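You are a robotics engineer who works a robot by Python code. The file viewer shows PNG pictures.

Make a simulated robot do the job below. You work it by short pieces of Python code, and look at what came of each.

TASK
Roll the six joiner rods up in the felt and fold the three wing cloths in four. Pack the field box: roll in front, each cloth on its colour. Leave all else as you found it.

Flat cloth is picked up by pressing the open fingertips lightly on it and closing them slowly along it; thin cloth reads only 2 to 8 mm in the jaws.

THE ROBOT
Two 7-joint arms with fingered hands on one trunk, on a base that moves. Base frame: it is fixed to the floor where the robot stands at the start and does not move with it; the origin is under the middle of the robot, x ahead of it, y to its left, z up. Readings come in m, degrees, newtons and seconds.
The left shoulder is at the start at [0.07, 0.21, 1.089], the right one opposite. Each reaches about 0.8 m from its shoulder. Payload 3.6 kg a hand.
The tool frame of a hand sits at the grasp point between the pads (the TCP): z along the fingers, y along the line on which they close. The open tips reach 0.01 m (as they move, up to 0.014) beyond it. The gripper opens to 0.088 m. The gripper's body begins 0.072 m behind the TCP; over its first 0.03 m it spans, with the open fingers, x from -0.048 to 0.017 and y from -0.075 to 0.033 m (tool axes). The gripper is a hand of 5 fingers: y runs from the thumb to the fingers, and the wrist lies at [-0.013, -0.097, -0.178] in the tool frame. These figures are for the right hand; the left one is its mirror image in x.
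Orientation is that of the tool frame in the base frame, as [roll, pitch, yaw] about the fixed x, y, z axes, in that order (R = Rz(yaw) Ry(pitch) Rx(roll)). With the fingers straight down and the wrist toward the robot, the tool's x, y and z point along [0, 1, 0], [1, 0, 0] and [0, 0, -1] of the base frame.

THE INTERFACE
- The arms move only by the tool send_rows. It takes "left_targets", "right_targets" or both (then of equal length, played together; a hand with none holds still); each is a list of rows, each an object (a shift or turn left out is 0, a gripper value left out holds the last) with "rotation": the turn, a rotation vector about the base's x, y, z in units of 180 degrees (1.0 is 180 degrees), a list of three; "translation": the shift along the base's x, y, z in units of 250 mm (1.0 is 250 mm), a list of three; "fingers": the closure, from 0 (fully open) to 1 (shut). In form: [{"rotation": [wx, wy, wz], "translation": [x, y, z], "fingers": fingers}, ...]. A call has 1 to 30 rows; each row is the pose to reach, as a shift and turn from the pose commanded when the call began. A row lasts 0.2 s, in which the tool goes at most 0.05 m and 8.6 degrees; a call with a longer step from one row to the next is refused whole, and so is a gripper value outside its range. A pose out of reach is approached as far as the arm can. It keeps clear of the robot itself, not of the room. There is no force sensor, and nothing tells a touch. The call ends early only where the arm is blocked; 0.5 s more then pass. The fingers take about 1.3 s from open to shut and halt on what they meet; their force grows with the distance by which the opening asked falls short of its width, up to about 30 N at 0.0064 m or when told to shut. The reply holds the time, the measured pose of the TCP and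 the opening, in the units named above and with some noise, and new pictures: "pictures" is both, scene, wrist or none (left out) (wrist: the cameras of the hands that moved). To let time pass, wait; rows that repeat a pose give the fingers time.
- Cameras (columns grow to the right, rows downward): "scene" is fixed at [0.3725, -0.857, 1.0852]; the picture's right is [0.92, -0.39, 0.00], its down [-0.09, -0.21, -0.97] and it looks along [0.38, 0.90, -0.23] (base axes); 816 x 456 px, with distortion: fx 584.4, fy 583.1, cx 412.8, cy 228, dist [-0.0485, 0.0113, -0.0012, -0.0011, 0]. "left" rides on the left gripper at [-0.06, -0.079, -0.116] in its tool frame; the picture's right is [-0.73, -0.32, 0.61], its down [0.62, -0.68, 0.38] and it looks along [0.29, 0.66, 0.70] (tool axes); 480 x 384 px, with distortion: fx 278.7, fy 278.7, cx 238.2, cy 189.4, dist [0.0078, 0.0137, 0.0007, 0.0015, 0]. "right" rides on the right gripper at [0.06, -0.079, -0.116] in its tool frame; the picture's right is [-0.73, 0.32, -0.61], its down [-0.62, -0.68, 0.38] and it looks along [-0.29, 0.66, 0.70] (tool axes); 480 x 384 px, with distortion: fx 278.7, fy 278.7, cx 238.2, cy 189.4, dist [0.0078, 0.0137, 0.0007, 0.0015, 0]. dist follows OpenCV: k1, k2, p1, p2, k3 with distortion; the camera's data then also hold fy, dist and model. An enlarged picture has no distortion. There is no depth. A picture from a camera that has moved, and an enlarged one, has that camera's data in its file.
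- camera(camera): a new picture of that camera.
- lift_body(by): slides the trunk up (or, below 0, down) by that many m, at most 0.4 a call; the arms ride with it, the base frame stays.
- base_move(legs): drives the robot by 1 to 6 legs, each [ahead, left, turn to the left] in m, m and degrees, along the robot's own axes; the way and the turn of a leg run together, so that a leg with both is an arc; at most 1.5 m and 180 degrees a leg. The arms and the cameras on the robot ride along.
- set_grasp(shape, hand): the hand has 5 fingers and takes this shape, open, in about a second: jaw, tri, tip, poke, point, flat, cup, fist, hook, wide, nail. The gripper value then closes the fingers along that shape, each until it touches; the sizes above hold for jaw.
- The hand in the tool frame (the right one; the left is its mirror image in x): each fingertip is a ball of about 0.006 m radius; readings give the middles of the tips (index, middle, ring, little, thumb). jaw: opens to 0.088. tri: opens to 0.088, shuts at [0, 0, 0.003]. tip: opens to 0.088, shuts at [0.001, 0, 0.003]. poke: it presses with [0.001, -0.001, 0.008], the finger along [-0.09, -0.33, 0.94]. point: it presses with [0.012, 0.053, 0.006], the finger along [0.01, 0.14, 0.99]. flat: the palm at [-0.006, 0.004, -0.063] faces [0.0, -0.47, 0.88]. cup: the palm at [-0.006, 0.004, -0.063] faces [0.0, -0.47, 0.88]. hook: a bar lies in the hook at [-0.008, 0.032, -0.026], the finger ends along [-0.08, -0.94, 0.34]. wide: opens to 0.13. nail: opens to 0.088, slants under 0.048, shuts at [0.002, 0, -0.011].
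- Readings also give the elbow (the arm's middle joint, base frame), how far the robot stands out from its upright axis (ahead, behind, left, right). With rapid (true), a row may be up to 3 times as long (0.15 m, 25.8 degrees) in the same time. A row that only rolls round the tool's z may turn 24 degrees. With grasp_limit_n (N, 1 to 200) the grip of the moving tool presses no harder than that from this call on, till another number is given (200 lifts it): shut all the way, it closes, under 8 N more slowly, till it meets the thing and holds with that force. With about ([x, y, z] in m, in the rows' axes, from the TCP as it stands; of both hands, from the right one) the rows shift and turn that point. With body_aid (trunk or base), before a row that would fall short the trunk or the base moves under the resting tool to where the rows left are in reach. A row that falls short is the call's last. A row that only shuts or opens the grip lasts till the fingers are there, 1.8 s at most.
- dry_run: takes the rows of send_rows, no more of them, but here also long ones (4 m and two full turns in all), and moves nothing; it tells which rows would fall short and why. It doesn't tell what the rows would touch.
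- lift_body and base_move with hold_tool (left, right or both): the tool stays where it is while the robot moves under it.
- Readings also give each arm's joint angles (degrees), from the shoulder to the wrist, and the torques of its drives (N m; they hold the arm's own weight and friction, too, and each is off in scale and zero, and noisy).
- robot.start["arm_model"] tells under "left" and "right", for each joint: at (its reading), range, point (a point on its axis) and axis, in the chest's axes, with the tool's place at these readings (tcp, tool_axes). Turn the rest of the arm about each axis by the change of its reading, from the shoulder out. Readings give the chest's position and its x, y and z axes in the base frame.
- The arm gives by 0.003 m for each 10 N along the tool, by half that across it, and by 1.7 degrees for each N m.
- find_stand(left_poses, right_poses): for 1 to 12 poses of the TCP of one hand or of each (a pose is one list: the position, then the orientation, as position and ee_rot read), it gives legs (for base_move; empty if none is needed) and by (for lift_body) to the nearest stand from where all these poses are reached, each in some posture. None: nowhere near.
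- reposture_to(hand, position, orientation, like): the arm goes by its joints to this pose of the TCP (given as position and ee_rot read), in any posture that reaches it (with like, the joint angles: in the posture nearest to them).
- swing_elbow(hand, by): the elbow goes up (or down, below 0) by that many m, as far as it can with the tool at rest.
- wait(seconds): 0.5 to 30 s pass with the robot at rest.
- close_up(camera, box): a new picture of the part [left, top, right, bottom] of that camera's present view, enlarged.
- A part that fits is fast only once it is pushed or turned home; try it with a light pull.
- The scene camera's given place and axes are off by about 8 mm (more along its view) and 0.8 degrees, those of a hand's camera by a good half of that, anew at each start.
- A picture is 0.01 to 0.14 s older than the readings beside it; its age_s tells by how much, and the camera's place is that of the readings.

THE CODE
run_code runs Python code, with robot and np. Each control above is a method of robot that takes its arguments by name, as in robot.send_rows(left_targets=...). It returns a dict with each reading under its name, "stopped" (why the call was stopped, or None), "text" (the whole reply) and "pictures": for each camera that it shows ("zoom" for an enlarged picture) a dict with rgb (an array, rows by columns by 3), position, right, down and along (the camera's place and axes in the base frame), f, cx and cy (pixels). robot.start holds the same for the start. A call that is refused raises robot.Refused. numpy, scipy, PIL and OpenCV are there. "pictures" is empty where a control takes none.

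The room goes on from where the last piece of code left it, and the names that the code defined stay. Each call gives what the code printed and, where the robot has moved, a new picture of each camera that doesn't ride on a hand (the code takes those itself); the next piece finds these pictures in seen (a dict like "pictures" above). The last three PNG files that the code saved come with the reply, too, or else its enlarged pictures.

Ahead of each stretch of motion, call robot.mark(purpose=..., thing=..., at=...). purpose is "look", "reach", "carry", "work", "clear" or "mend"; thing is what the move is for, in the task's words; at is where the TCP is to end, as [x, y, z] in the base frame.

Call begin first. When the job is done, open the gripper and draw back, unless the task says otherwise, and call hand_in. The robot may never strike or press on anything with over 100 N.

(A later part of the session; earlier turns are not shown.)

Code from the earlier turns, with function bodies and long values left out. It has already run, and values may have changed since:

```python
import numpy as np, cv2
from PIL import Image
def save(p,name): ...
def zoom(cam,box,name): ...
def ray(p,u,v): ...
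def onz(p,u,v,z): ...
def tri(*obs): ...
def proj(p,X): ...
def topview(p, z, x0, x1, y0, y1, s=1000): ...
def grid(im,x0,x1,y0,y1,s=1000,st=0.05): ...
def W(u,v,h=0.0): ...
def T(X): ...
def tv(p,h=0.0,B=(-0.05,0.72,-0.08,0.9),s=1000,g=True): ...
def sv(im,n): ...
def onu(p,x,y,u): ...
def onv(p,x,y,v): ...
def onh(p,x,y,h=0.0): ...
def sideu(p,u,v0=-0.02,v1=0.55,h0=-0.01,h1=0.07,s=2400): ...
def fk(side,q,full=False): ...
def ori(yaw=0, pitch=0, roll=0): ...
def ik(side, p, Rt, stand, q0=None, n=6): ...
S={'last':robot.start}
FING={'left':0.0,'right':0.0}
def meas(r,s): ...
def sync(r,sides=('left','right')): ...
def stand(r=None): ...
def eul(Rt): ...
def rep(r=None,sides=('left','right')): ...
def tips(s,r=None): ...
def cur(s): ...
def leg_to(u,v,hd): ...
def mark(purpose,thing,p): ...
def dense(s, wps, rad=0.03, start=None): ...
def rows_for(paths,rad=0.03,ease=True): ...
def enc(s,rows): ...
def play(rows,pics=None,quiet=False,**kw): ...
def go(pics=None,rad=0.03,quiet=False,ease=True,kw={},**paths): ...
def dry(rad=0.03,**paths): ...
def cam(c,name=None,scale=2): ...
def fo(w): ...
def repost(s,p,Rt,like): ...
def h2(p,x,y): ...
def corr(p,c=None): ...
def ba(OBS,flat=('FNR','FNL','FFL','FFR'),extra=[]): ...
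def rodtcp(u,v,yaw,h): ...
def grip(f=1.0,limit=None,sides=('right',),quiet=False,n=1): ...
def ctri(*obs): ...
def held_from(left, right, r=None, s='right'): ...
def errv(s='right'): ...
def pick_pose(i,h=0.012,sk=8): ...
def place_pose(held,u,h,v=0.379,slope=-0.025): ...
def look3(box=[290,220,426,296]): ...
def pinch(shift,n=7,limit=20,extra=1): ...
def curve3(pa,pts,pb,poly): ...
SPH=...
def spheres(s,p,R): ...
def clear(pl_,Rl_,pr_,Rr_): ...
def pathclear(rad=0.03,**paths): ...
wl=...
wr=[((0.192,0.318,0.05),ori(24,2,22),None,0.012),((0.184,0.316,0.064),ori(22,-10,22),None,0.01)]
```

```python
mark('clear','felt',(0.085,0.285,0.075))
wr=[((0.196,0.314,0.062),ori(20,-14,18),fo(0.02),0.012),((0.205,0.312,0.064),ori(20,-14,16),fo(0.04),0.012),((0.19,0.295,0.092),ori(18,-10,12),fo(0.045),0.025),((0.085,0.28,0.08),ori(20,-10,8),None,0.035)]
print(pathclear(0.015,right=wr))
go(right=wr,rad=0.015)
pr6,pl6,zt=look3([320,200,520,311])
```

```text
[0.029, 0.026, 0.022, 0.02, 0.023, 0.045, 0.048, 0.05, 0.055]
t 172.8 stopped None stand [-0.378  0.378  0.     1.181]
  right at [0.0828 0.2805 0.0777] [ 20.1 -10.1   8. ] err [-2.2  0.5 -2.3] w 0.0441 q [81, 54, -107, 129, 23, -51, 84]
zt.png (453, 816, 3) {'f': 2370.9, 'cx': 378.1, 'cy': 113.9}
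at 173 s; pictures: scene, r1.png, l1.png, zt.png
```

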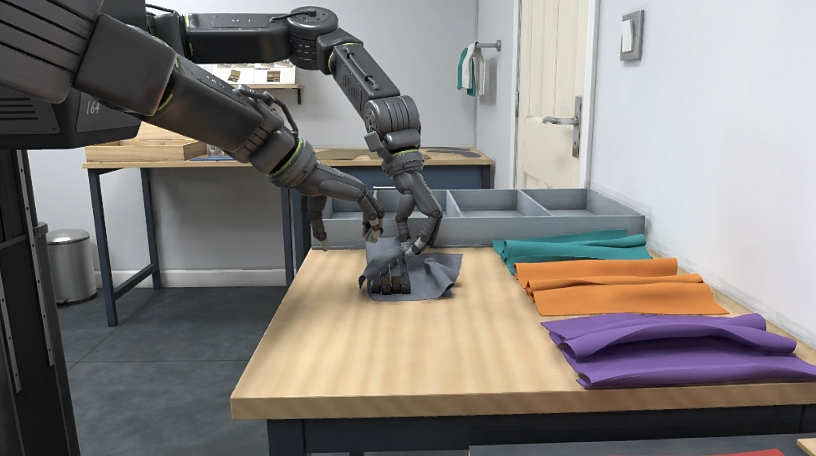

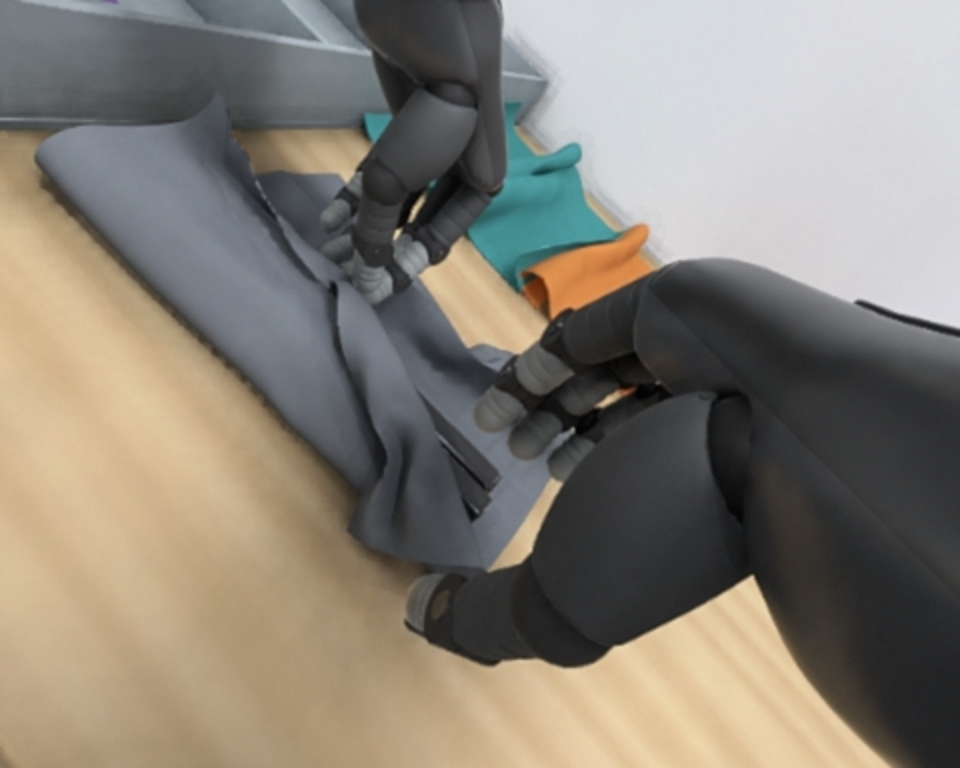

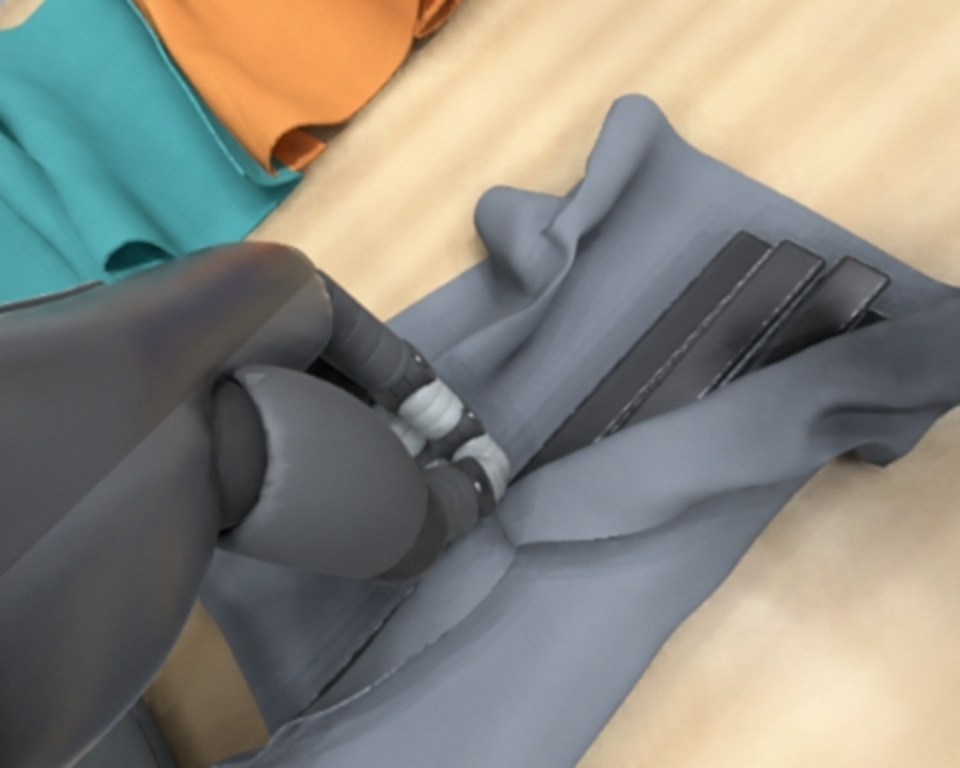

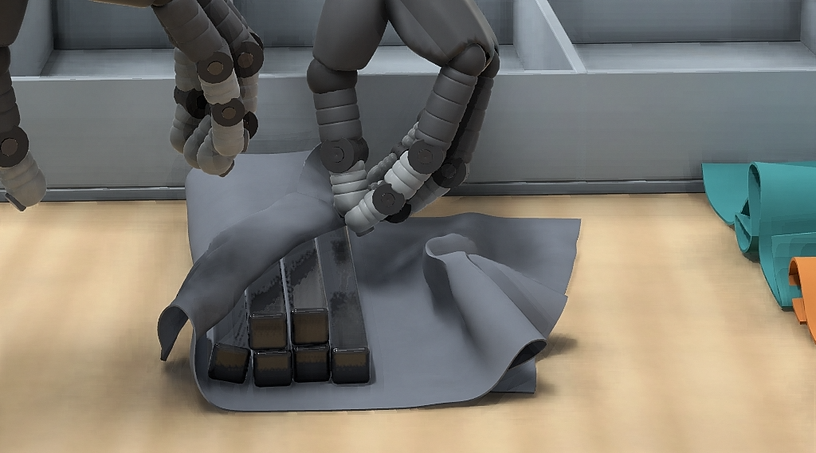

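```python
print('corner',ctri((zt,163,360),h2(pl6,885,465),h2(pr6,348,530)))
polyR=[(335,285),(335,330),(350,375),(372,430),(386,462),(378,485),(360,505),(348,530)]
for o in curve3(pl6,[(520,545),(600,541),(680,515),(750,492),(810,478),(838,456),(860,460)],pr6,polyR): print(o)
polyR2=[(372,305),(400,355),(425,400),(445,460),(470,520),(480,565)]
print('crest')
for o in curve3(pl6,[(560,462),(650,418),(750,380),(850,338),(930,312)],pr6,polyR2): print(o)
zr_=zoom('right',[140,170,280,310],'zr.png'); Image.open('zr.png').resize((960,768),Image.BICUBIC).save('zr.png')
zu=zoom('scene',[340,245,440,305],'zu.png')
```

```text
corner (array([0.0973, 0.2997, 0.0013]), [0.0005, 0.0006, 0.0004])
(array([0.1466, 0.3817, 0.0354]), np.float64(1.9))
(array([0.1337, 0.3665, 0.0364]), np.float64(0.0))
(array([0.1252, 0.3486, 0.0323]), np.float64(0.2))
(array([0.1179, 0.3335, 0.0322]), np.float64(0.2))
(array([0.1114, 0.3225, 0.0339]), np.float64(0.1))
(array([0.1102, 0.3137, 0.0307]), np.float64(0.1))
(array([ 0.1025,  0.3017, -0.0005]), np.float64(0.0))
crest
(array([0.1539, 0.3597, 0.0356]), np.float64(0.0))
(array([0.1455, 0.3363, 0.0364]), np.float64(0.1))
(array([0.1349, 0.3144, 0.0388]), np.float64(0.1))
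(array([0.126 , 0.2902, 0.0328]), np.float64(0.1))
(array([0.1181, 0.2756, 0.0338]), np.float64(0.1))
zr.png (384, 480, 3) {'f': 766.3, 'cx': 317.6, 'cy': 53.3}
zu.png (453, 816, 3) {'f': 4385.8, 'cx': 579.1, 'cy': -127.9}
at 173 s; pictures: zr.png, zu.png
```

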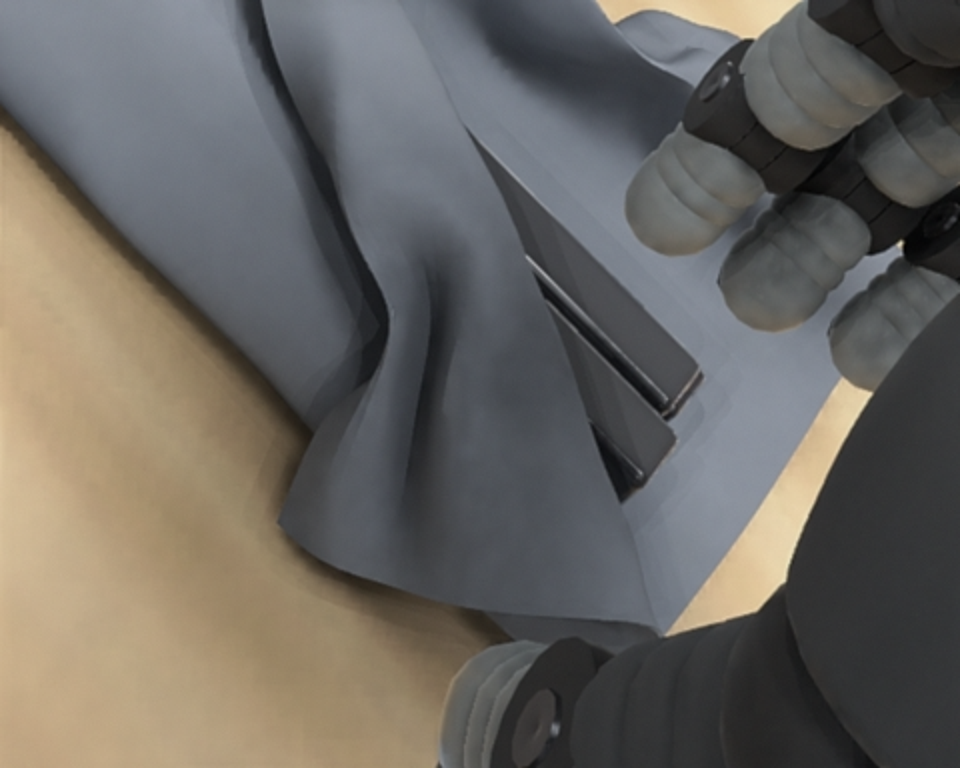

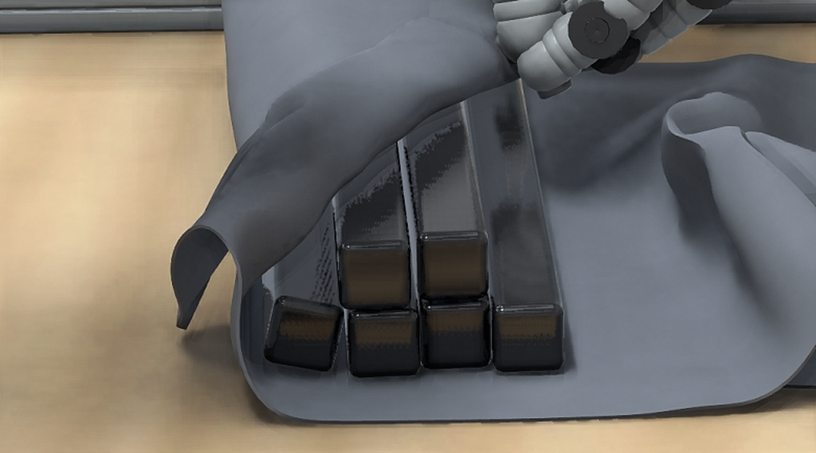

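```python
def at_tip(s,k,pt,R,off=None):
    t=np.array(S['last'][s+'_fingertips'][k]) if off is None else np.array(off)
    return np.array(pt)-R@t
R=ori(0,-20,10)
th=lambda pt,R=R: at_tip('right',4,pt,R)
wr=[(th((0.085,0.335,0.045)),R,None,0.02),(th((0.100,0.338,0.025)),R,None,0.01),(th((0.109,0.330,0.0265)),R,None,0.006),(th((0.114,0.314,0.029)),R,None,0.006),(th((0.124,0.302,0.037)),R,None,0.006)]
print(pathclear(0.006,right=wr)); dry(0.006,right=wr)
mark('mend','felt',wr[-1][0])
go(right=wr,rad=0.006); print(tips('right'))
pr6,pl6,zt=look3([320,200,520,311])
```

```text
[0.05, 0.041, 0.035, 0.032, 0.037, 0.034, 0.033, 0.036, 0.04, 0.046, 0.051, 0.055, 0.055, 0.056, 0.055]
15 rows: every row is in reach
right fingertips at the last pose, as now bent (base frame): [[0.683, -0.14, 0.878], [0.678, -0.154, 0.876], [0.673, -0.166, 0.876], [0.668, -0.18, 0.885], [0.631, -0.124, 0.858]]
t 176.2 stopped None stand [-0.378  0.378  0.     1.181]
  right at [0.1498 0.3029 0.0487] [  0.1 -20.1  10.1] err [-1.2  1.2 -1.2] w 0.0444 q [70, 40, -102, 116, 3, -67, 104]
[[0.1772 0.3089 0.0565]
 [0.1773 0.2938 0.0542]
 [0.1772 0.2805 0.0546]
 [0.1779 0.2657 0.0635]
 [0.1228 0.3032 0.0357]]
zt.png (453, 816, 3) {'f': 2370.9, 'cx': 378.1, 'cy': 113.9}
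at 176 s; pictures: scene, r1.png, l1.png, zt.png
```

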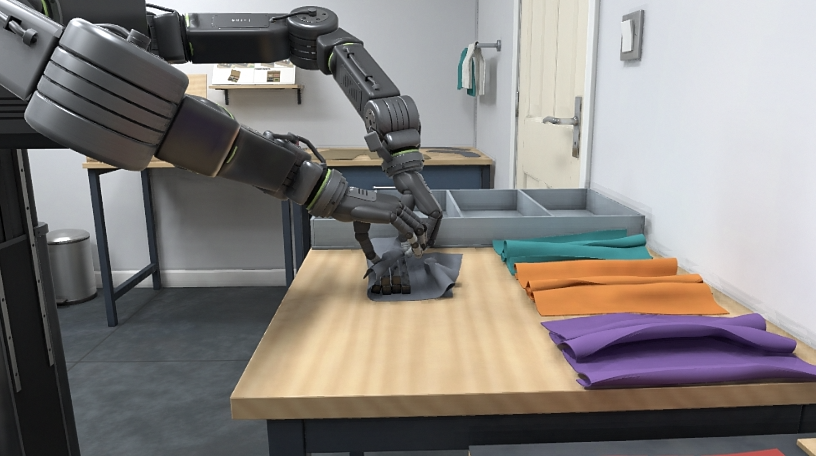

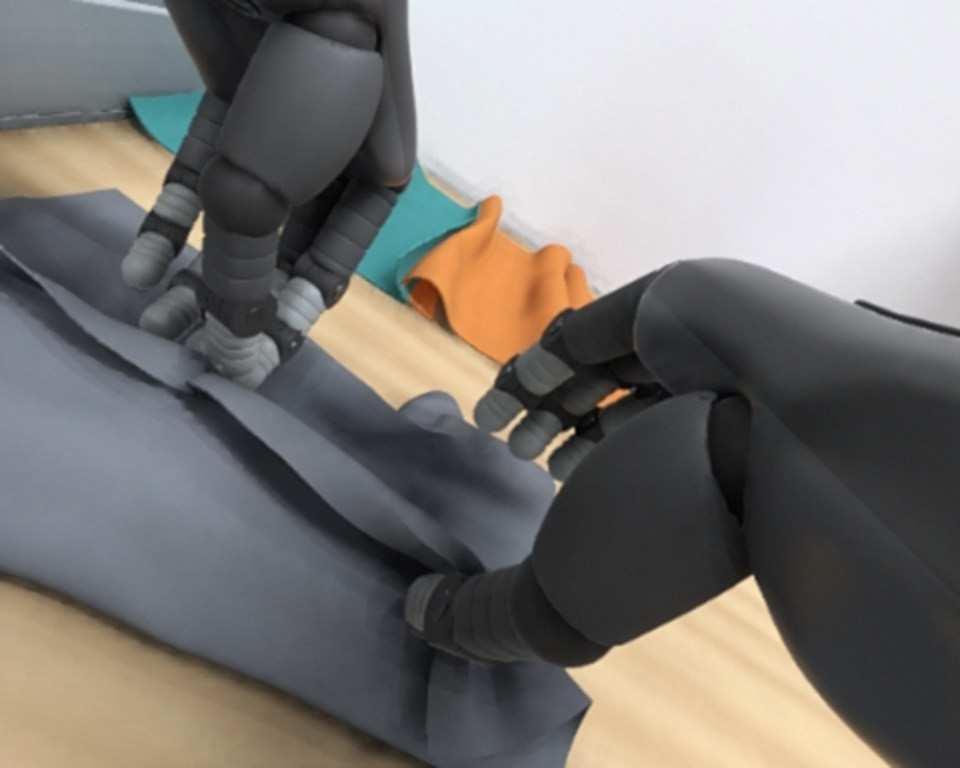

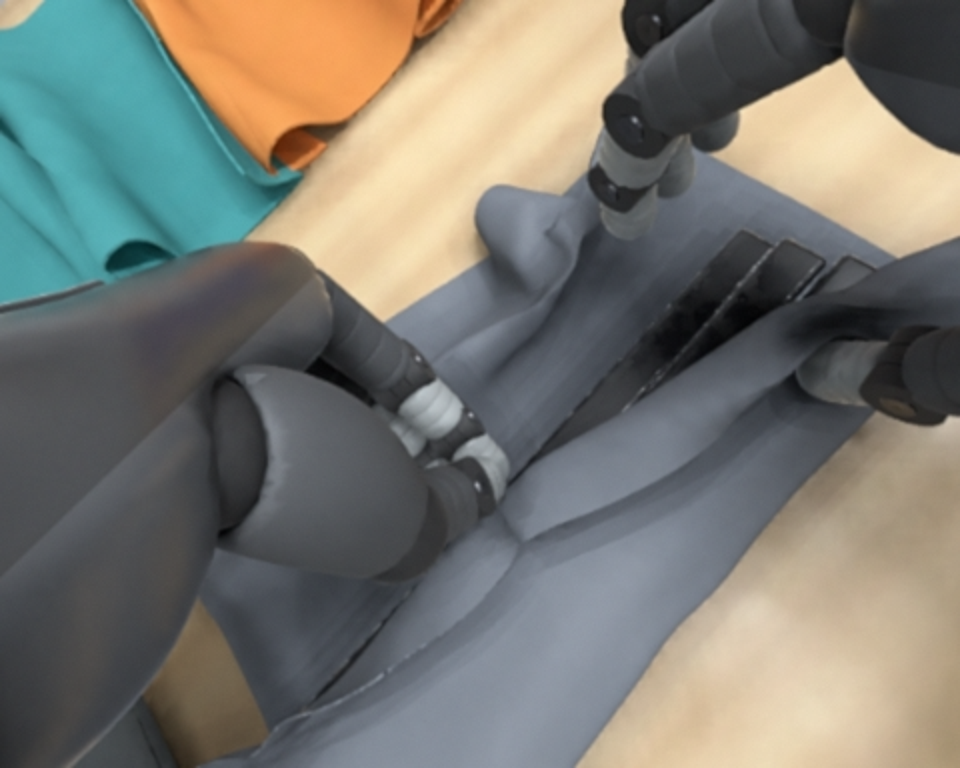

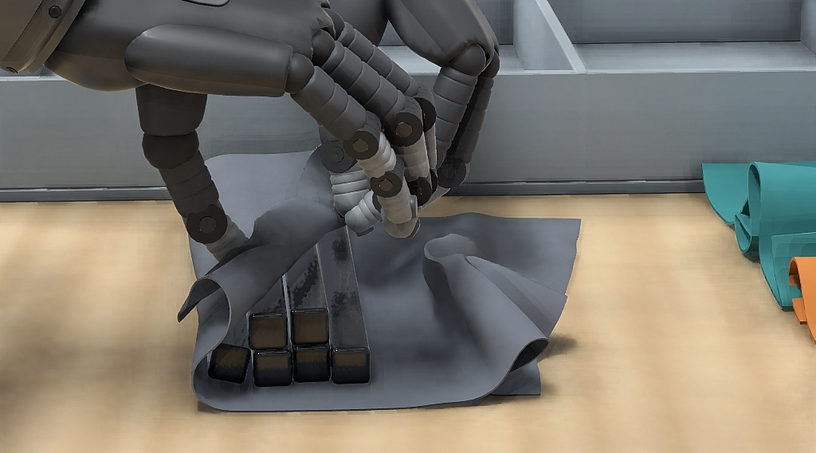

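```python
R2=ori(0,-10,12)
th=lambda pt,R=R: at_tip('right',4,pt,R)
wr=[(th((0.128,0.284,0.038)),R,None,0.008),(th((0.143,0.272,0.038)),R,None,0.008),(th((0.165,0.270,0.032),R2),R2,None,0.008)]
print(pathclear(0.006,right=wr))
mark('mend','felt',wr[-1][0])
go(right=wr,rad=0.008); print(tips('right'))
pr6,pl6,zt=look3([320,200,520,311])
```

```text
[0.055, 0.055, 0.054, 0.051, 0.048, 0.04, 0.03, 0.022, 0.019]
t 178.8 stopped None stand [-0.378  0.378  0.     1.181]
  right at [0.1934 0.2708 0.0399] [ 0.  -9.9 12. ] err [-0.5  1.2 -0.1] w 0.0445 q [76, 42, -102, 105, 22, -51, 96]
[[0.2217 0.2768 0.0429]
 [0.2214 0.2617 0.0401]
 [0.2214 0.2484 0.0402]
 [0.2238 0.2334 0.0483]
 [0.1645 0.2712 0.0319]]
zt.png (453, 816, 3) {'f': 2370.9, 'cx': 378.1, 'cy': 113.9}
at 179 s; pictures: scene, r1.png, l1.png, zt.png
```

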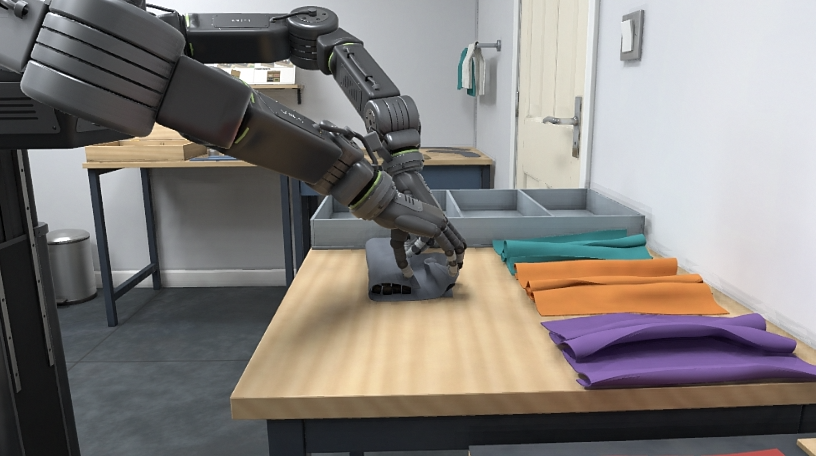

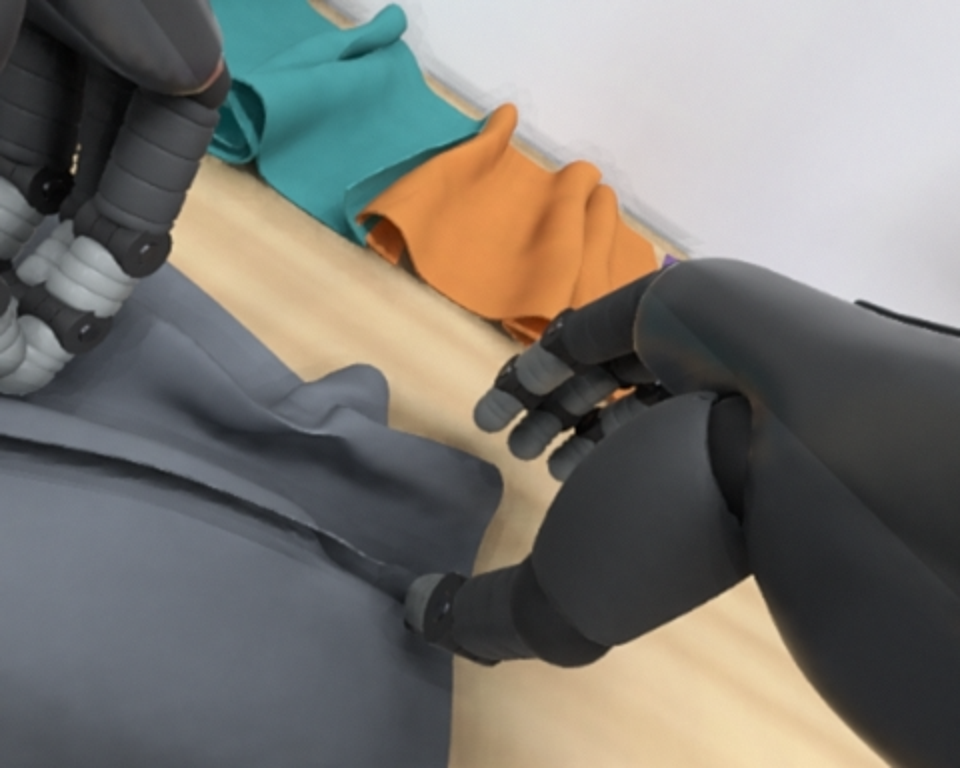

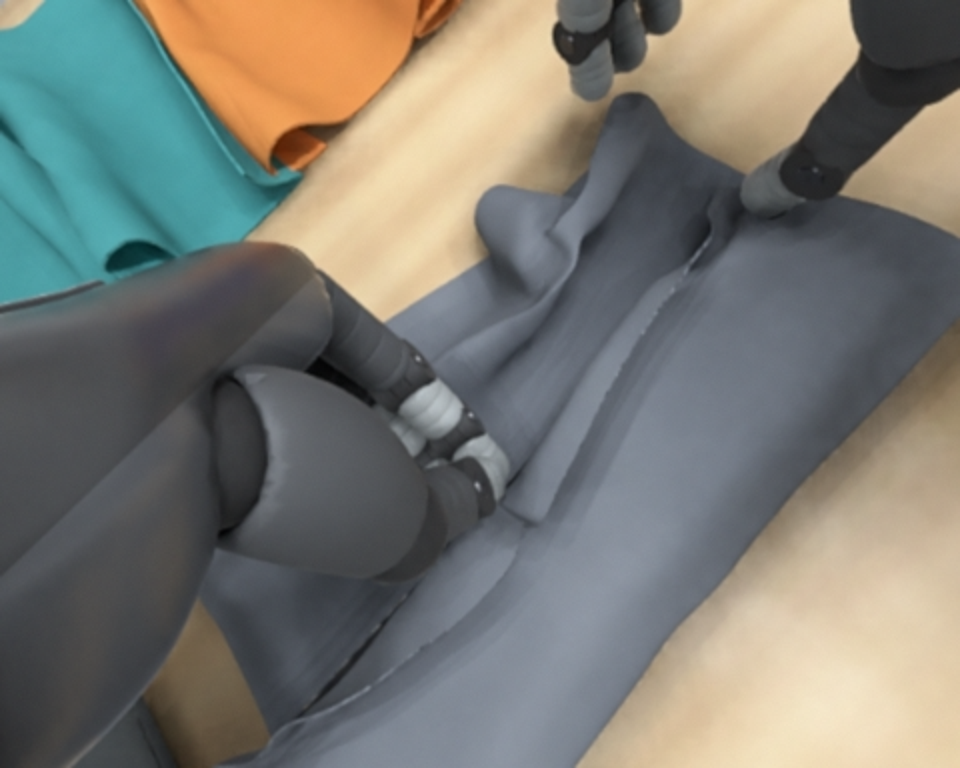

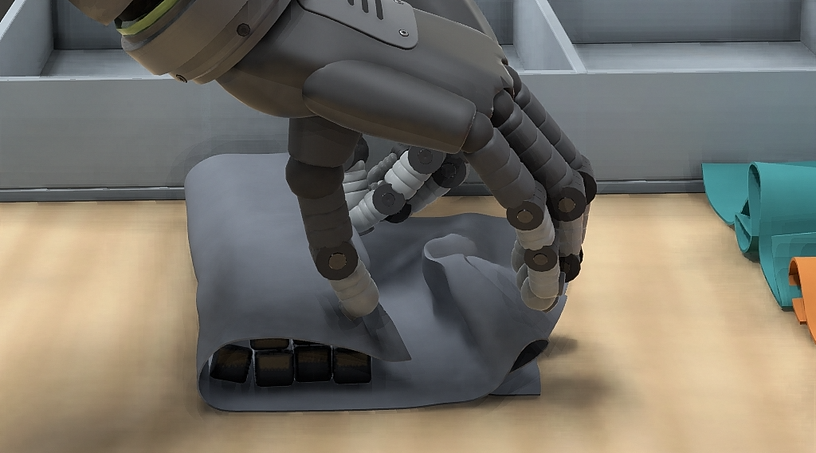

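```python
pL,RL_=cur('left'); y=RL_[:,1]
wl=[(pL+y*0.013+[0,0,0.003],ori(-16,14,-14),fo(0.028),0.005),(pL+y*0.013+[0.008,0.004,0.022],ori(-16,10,-12),None,0.01),((0.215,0.445,0.055),ori(-8,0,0),fo(0.03),0.025)]
print(pathclear(0.01,left=wl))
mark('reach','felt',(0.225,0.45,0.01))
go(left=wl,rad=0.01)
pr6,pl6,zt=look3([320,200,520,311])
```

```text
[0.018, 0.017, 0.016, 0.018, 0.022, 0.027, 0.033, 0.04, 0.044]
t 181.0 stopped None stand [-0.378  0.378  0.     1.179]
  left at [0.2143 0.444  0.0556] [-8.2 -0.1 -0.1] err [-0.7 -1.   0.6] w 0.029 q [99, 23, -125, 92, 53, -45, 86]
zt.png (453, 816, 3) {'f': 2370.9, 'cx': 378.1, 'cy': 113.9}
at 181 s; pictures: scene, r1.png, l1.png, zt.png
```

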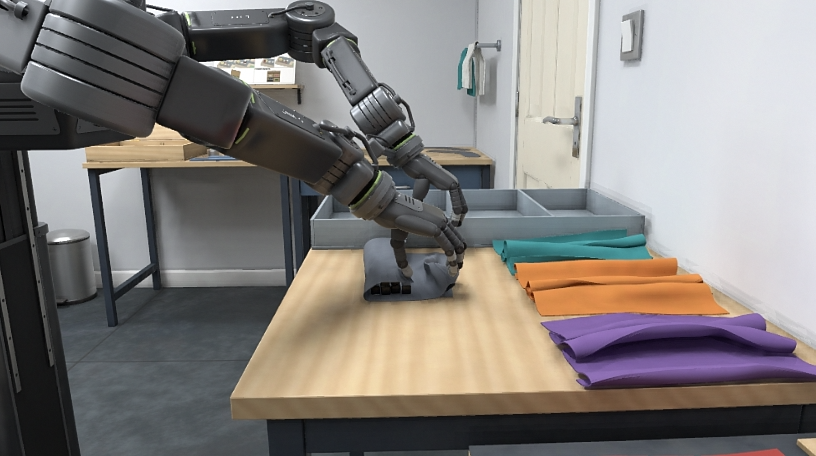

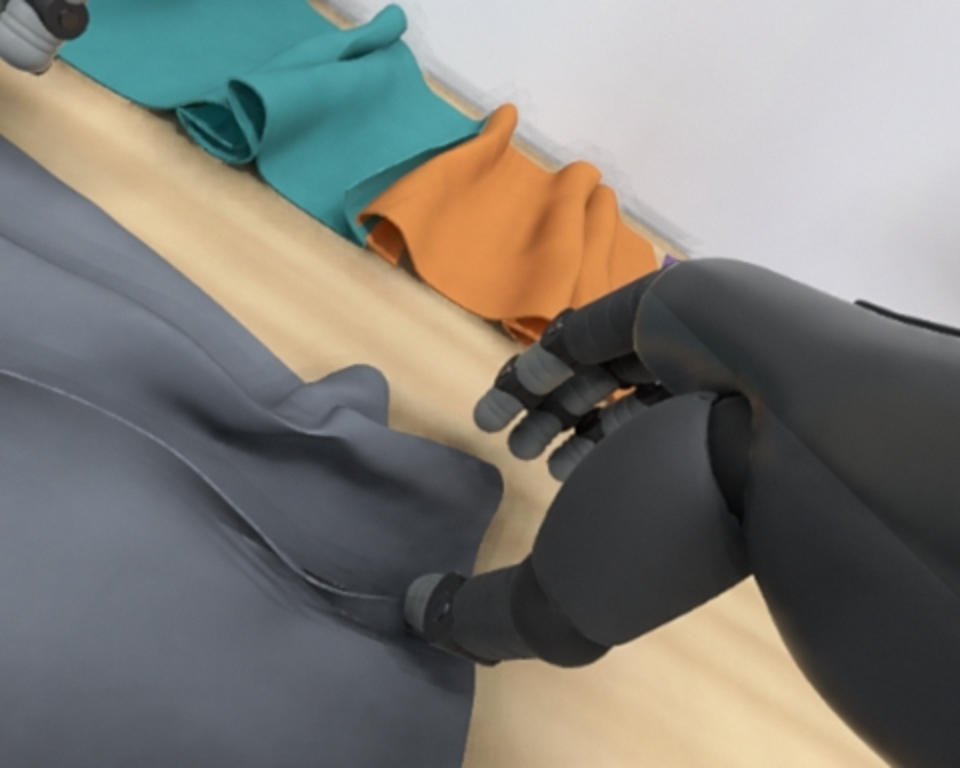

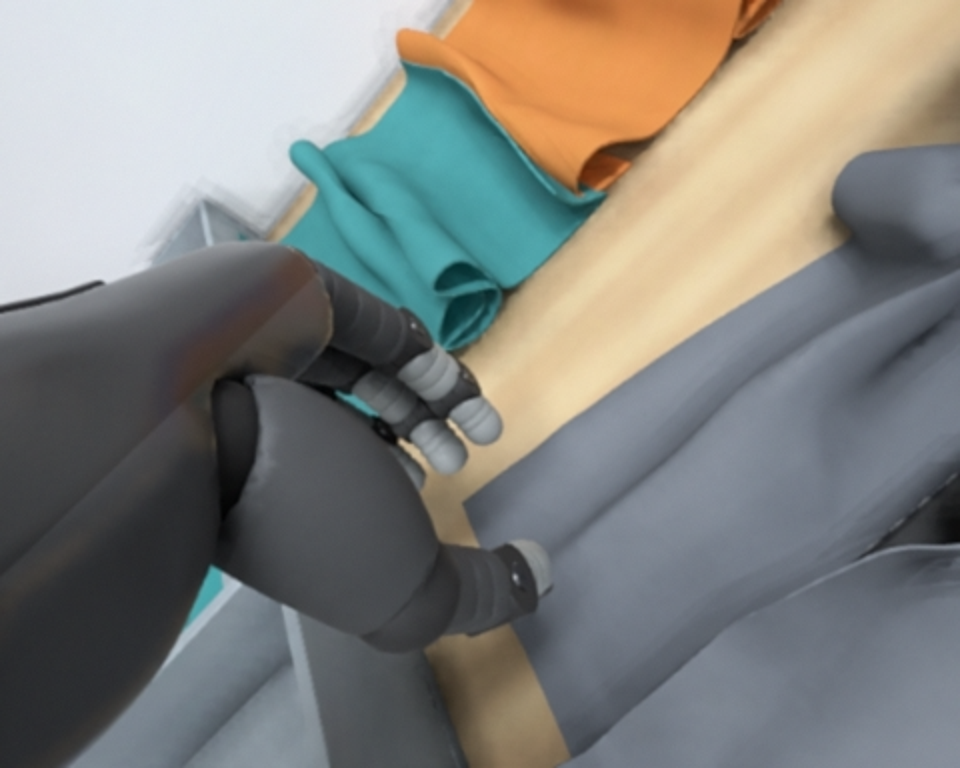

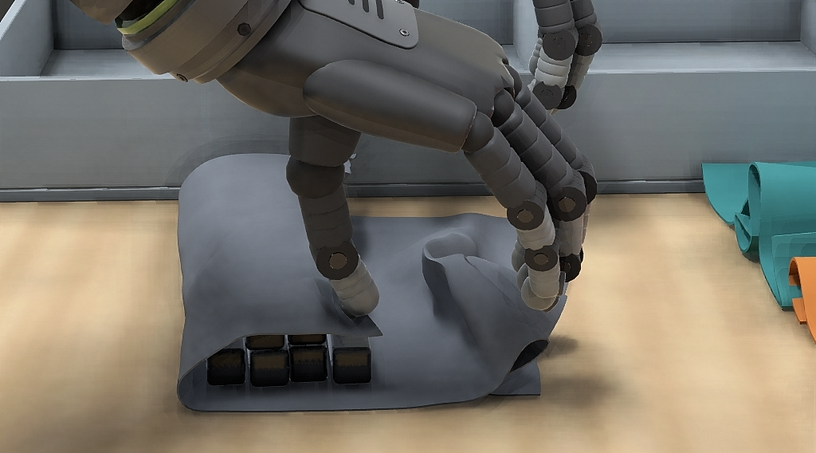

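```python
cl=corr(pl6);cr=corr(pr6);cz=corr(zt)
print('edge',[onh(cl,x/2,y/2,0.001) for x,y in((464,503),(560,428),(700,327),(850,238))])
print('edge r',[onh(cr,x/2,y/2,0.001) for x,y in((0,137),(100,210),(200,288),(305,383))])
print('valley',[onh(cl,x/2,y/2,0.004) for x,y in((555,550),(640,485),(760,375))])
print('left side',[onh(cl,x/2,y/2,0.002) for x,y in((515,630),(570,760))])
print('knob',ctri(h2(pl6,850,190),h2(pr6,360,375)),'corner',onh(cz,540,394,0.001),onh(cz,567,296,0.001))
print('pile',onv(cz,207,380,0.275),onv(cz,371,380,0.275),onv(cz,248,340,0.275),onv(cz,327,340,0.275))
```

```text
edge [array([0.2594, 0.4783, 0.001 ]), array([0.253 , 0.4291, 0.001 ]), array([0.2426, 0.3699, 0.001 ]), array([0.229 , 0.3229, 0.001 ])]
edge r [array([0.255, 0.464, 0.001]), array([0.2495, 0.4234, 0.001 ]), array([0.2418, 0.3798, 0.001 ]), array([0.2285, 0.3308, 0.001 ])]
valley [array([0.2172, 0.4557, 0.004 ]), array([0.214 , 0.4199, 0.004 ]), array([0.2142, 0.3711, 0.004 ])]
left side [array([0.207 , 0.4834, 0.002 ]), array([0.1687, 0.4867, 0.002 ])]
knob (array([0.2332, 0.3163, 0.0137]), [0.0002, 0.0002]) corner [0.2229 0.2618 0.001 ] [0.2424 0.3688 0.001 ]
pile [0.1131 0.275  0.0025] [0.1677 0.275  0.0019] [0.127  0.275  0.0163] [0.1531 0.275  0.016 ]
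at 181 s; pictures: none, as the robot has not moved
```

```python
RLp=ori(-8,-2.8); pLp=np.array([0.2375,0.440,0.0068])
R2=ori(4,-10,12)
th=lambda pt,R=R2: at_tip('right',4,pt,R)
wl=[(pLp+[0,0,0.025],RLp,fo(0.032),0.02),(pLp+[0,0,0.008],RLp,None,0.01),(pLp,RLp,None,0.005)]
wr=[(th((0.158,0.278,0.040)),R2,None,0.01),(th((0.142,0.289,0.040)),R2,None,0.01),(th((0.142,0.290,0.0335)),R2,None,0.005)]
print(pathclear(0.006,left=wl,right=wr))
mark('reach','felt',pLp)
go(left=wl,right=wr,rad=0.006); print(tips('left'))
p,R=cur('left'); f0=FING['left']; n=8; y=R[:,1]*[1,1,0]
rows={'left':[(p-y*0.010*(i+1)/n+[0,0,0.001*(i+1)/n],R,f0+(1-f0)*(i+1)/n) for i in range(n)]}; rows['left']+=[rows['left'][-1]]
mark('work','felt',p-y*0.01)
r=play(rows,grasp_limit_n=20); print(tips('left'))
pr6,pl6,zt=look3([320,200,520,311])
```

```text
[0.043, 0.047, 0.05, 0.053, 0.055, 0.055, 0.055]
t 183.0 stopped None stand [-0.378  0.378  0.     1.182]
  left at [0.2376 0.4388 0.0091] [-8.1 -2.8  0.3] err [ 0.1 -1.2  2.3] w 0.0316 q [90, 19, -125, 82, 45, -41, 88]
  right at [0.1685 0.2938 0.0426] [  3.9 -10.   12.1] err [-2.4  2.2  1.1] w 0.0446 q [74, 42, -102, 109, 21, -52, 95]
[[0.2595 0.4305 0.0066]
 [0.2614 0.4445 0.007 ]
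 [0.2633 0.458  0.0107]
 [0.2662 0.4716 0.0207]
 [0.215  0.4423 0.0063]]
t 185.4 stopped None stand [-0.378  0.378  0.     1.182]
  left at [0.2277 0.4408 0.0092] [-8.  -3.   0.4] err [ 0.1 -0.6  1.4] w 0.0 q [90, 20, -125, 85, 42, -43, 91]
[[0.2327 0.4354 0.0058]
 [0.234  0.4506 0.0055]
 [0.2296 0.4637 0.0081]
 [0.2326 0.4765 0.0199]
 [0.2264 0.4425 0.0067]]
zt.png (453, 816, 3) {'f': 2370.9, 'cx': 378.1, 'cy': 113.9}
at 187 s; pictures: scene, r1.png, l1.png, zt.png
```

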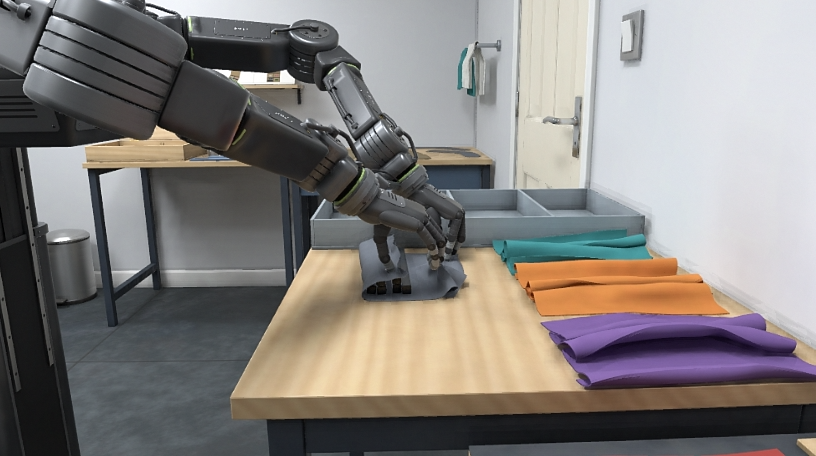

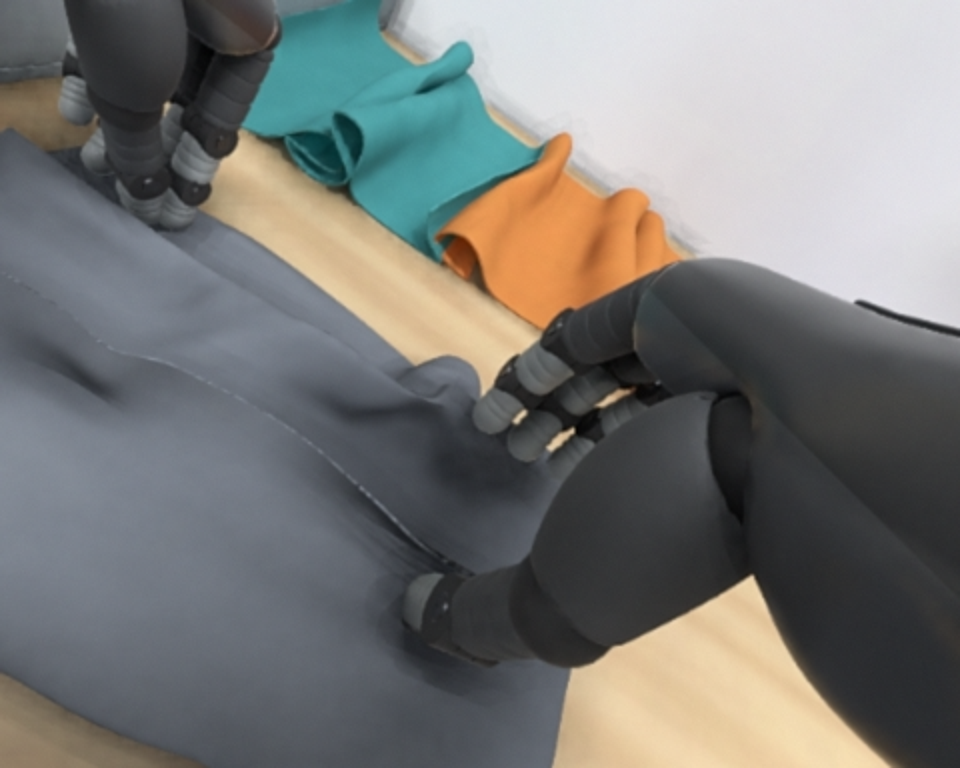

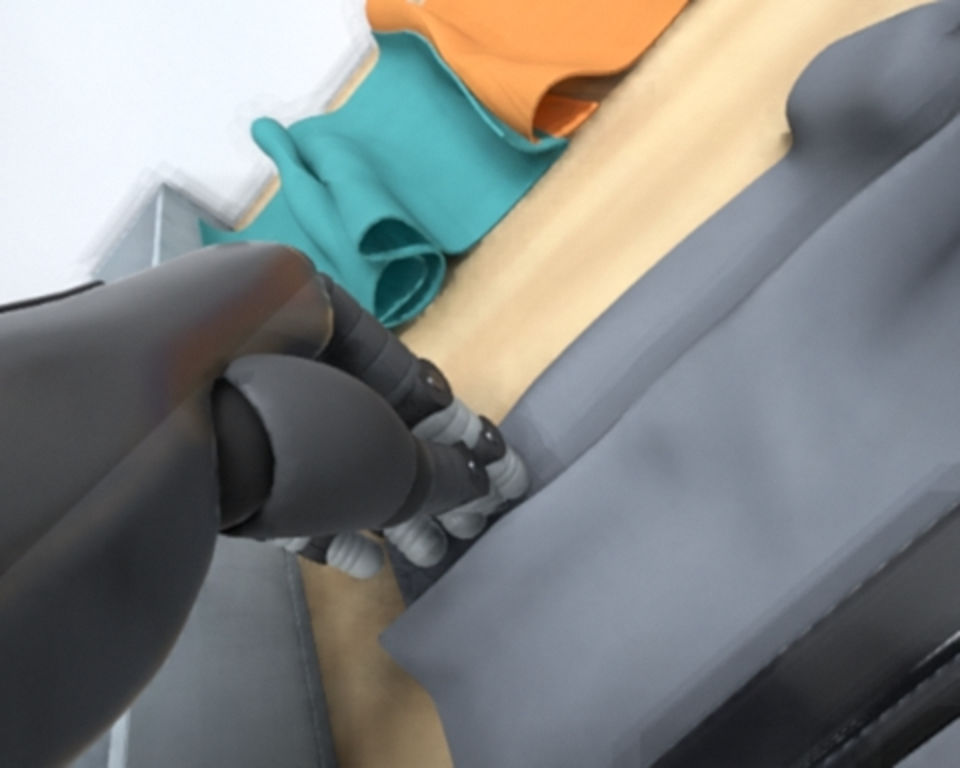

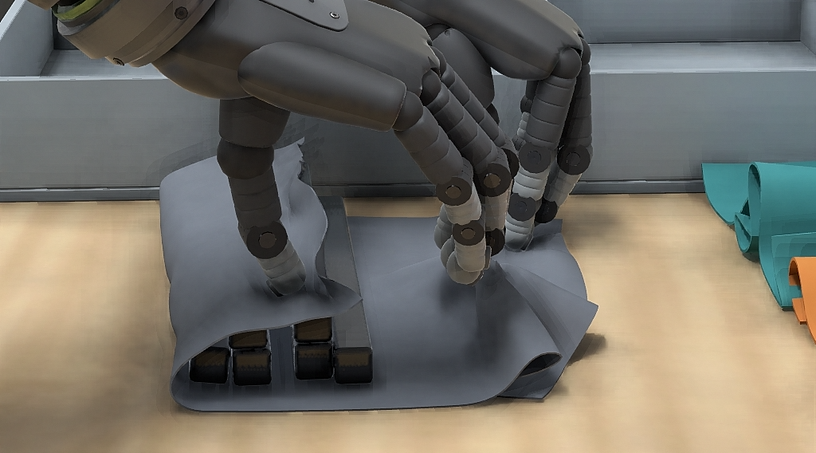

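```python
p,R=cur('left'); RLp=ori(-6,-1.8); pLp=np.array([0.221,0.441,0.0072])
mark('mend','felt',pLp)
go(left=[(p+[0.002,0,0.027],RLp,0.9,0.03),(pLp+[0,0,0.028],RLp,fo(0.05),0.03),(pLp+[0,0,0.008],RLp,None,0.02),(pLp,RLp,None,0.008)],rad=0.008,quiet=True); print(tips('left'))
p,R=cur('left'); f0=FING['left']; n=10; y=R[:,1]*[1,1,0]
rows={'left':[(p-y*0.006*(i+1)/n+[0,0,0.003*(i+1)/n],R,f0+(1-f0)*(i+1)/n) for i in range(n)]}; rows['left']+=[rows['left'][-1]]
pe=rows['left'][-1][0]
rows['left']+=[(pe+np.array([0,0,0.008*i]),R,1.0) for i in (1,2,3)]
r=play(rows,grasp_limit_n=20); print(tips('left'))
pr6,pl6,zt=look3([320,200,520,311])
```

```text
[[0.2509 0.4327 0.0068]
 [0.2522 0.4469 0.0081]
 [0.2548 0.4605 0.0103]
 [0.2568 0.4728 0.0215]
 [0.1912 0.4451 0.0065]]
t 194.4 stopped None stand [-0.378  0.378  0.     1.178]
  left at [0.2142 0.442  0.0352] [-6.  -2.   0.2] err [-0.9  0.4  1. ] w 0.0039 q [96, 22, -126, 92, 46, -47, 92]
[[0.2241 0.4384 0.0325]
 [0.2207 0.4504 0.0337]
 [0.2211 0.4645 0.0356]
 [0.2236 0.4765 0.045 ]
 [0.2148 0.4416 0.0363]]
zt.png (453, 816, 3) {'f': 2370.9, 'cx': 378.1, 'cy': 113.9}
at 195 s; pictures: scene, r1.png, l1.png, zt.png
```

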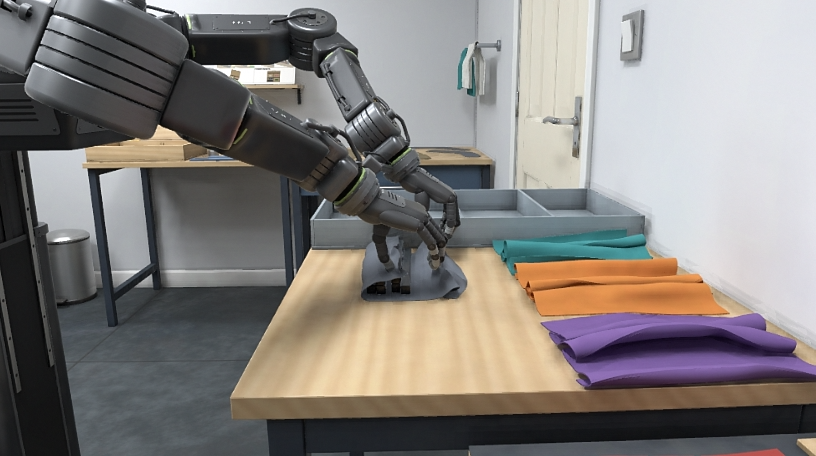

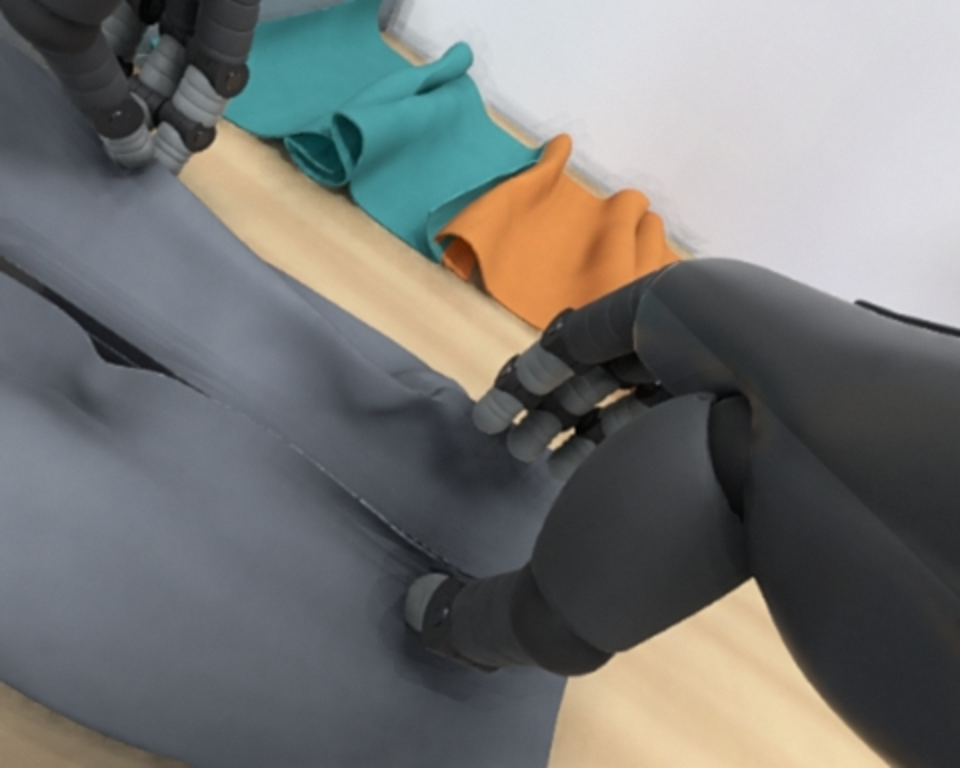

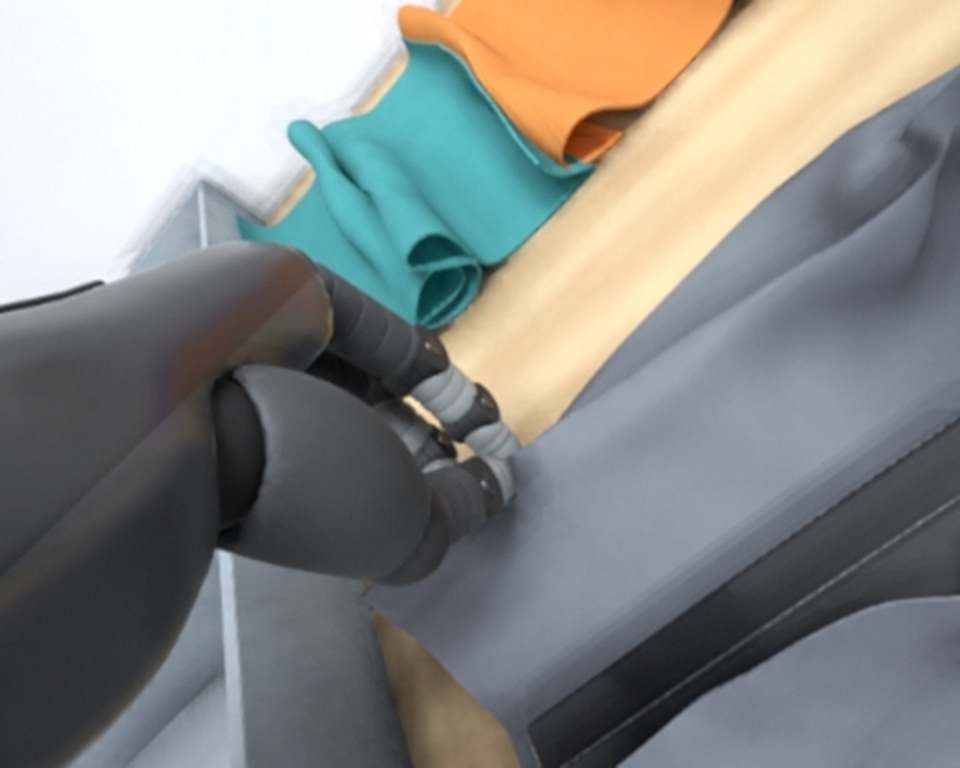

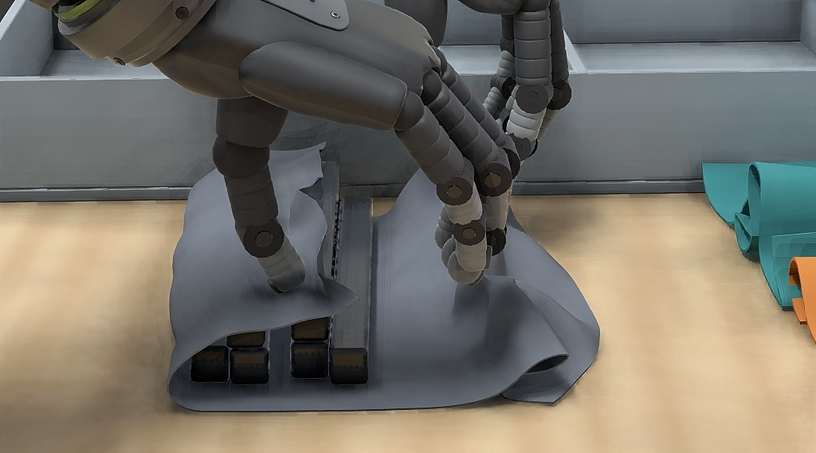

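```python
wl=[((0.197,0.444,0.052),ori(-8,-2),None,0.008),((0.170,0.448,0.060),ori(-10,-4),None,0.008)]
print(pathclear(0.01,left=wl))
mark('work','felt',wl[-1][0])
go(left=wl,rad=0.01)
pr6,pl6,zt=look3([320,200,520,311])
```

```text
[0.034, 0.032, 0.031, 0.03, 0.029, 0.029, 0.03, 0.03]
t 197.1 stopped None stand [-0.378  0.378  0.     1.178]
  left at [0.1701 0.4463 0.0589] [-9.9 -4.1  0.2] err [ 0.1 -1.7 -1.1] w 0.0029 q [99, 28, -125, 106, 39, -52, 96]
zt.png (453, 816, 3) {'f': 2370.9, 'cx': 378.1, 'cy': 113.9}
at 198 s; pictures: scene, r1.png, l1.png, zt.png
```

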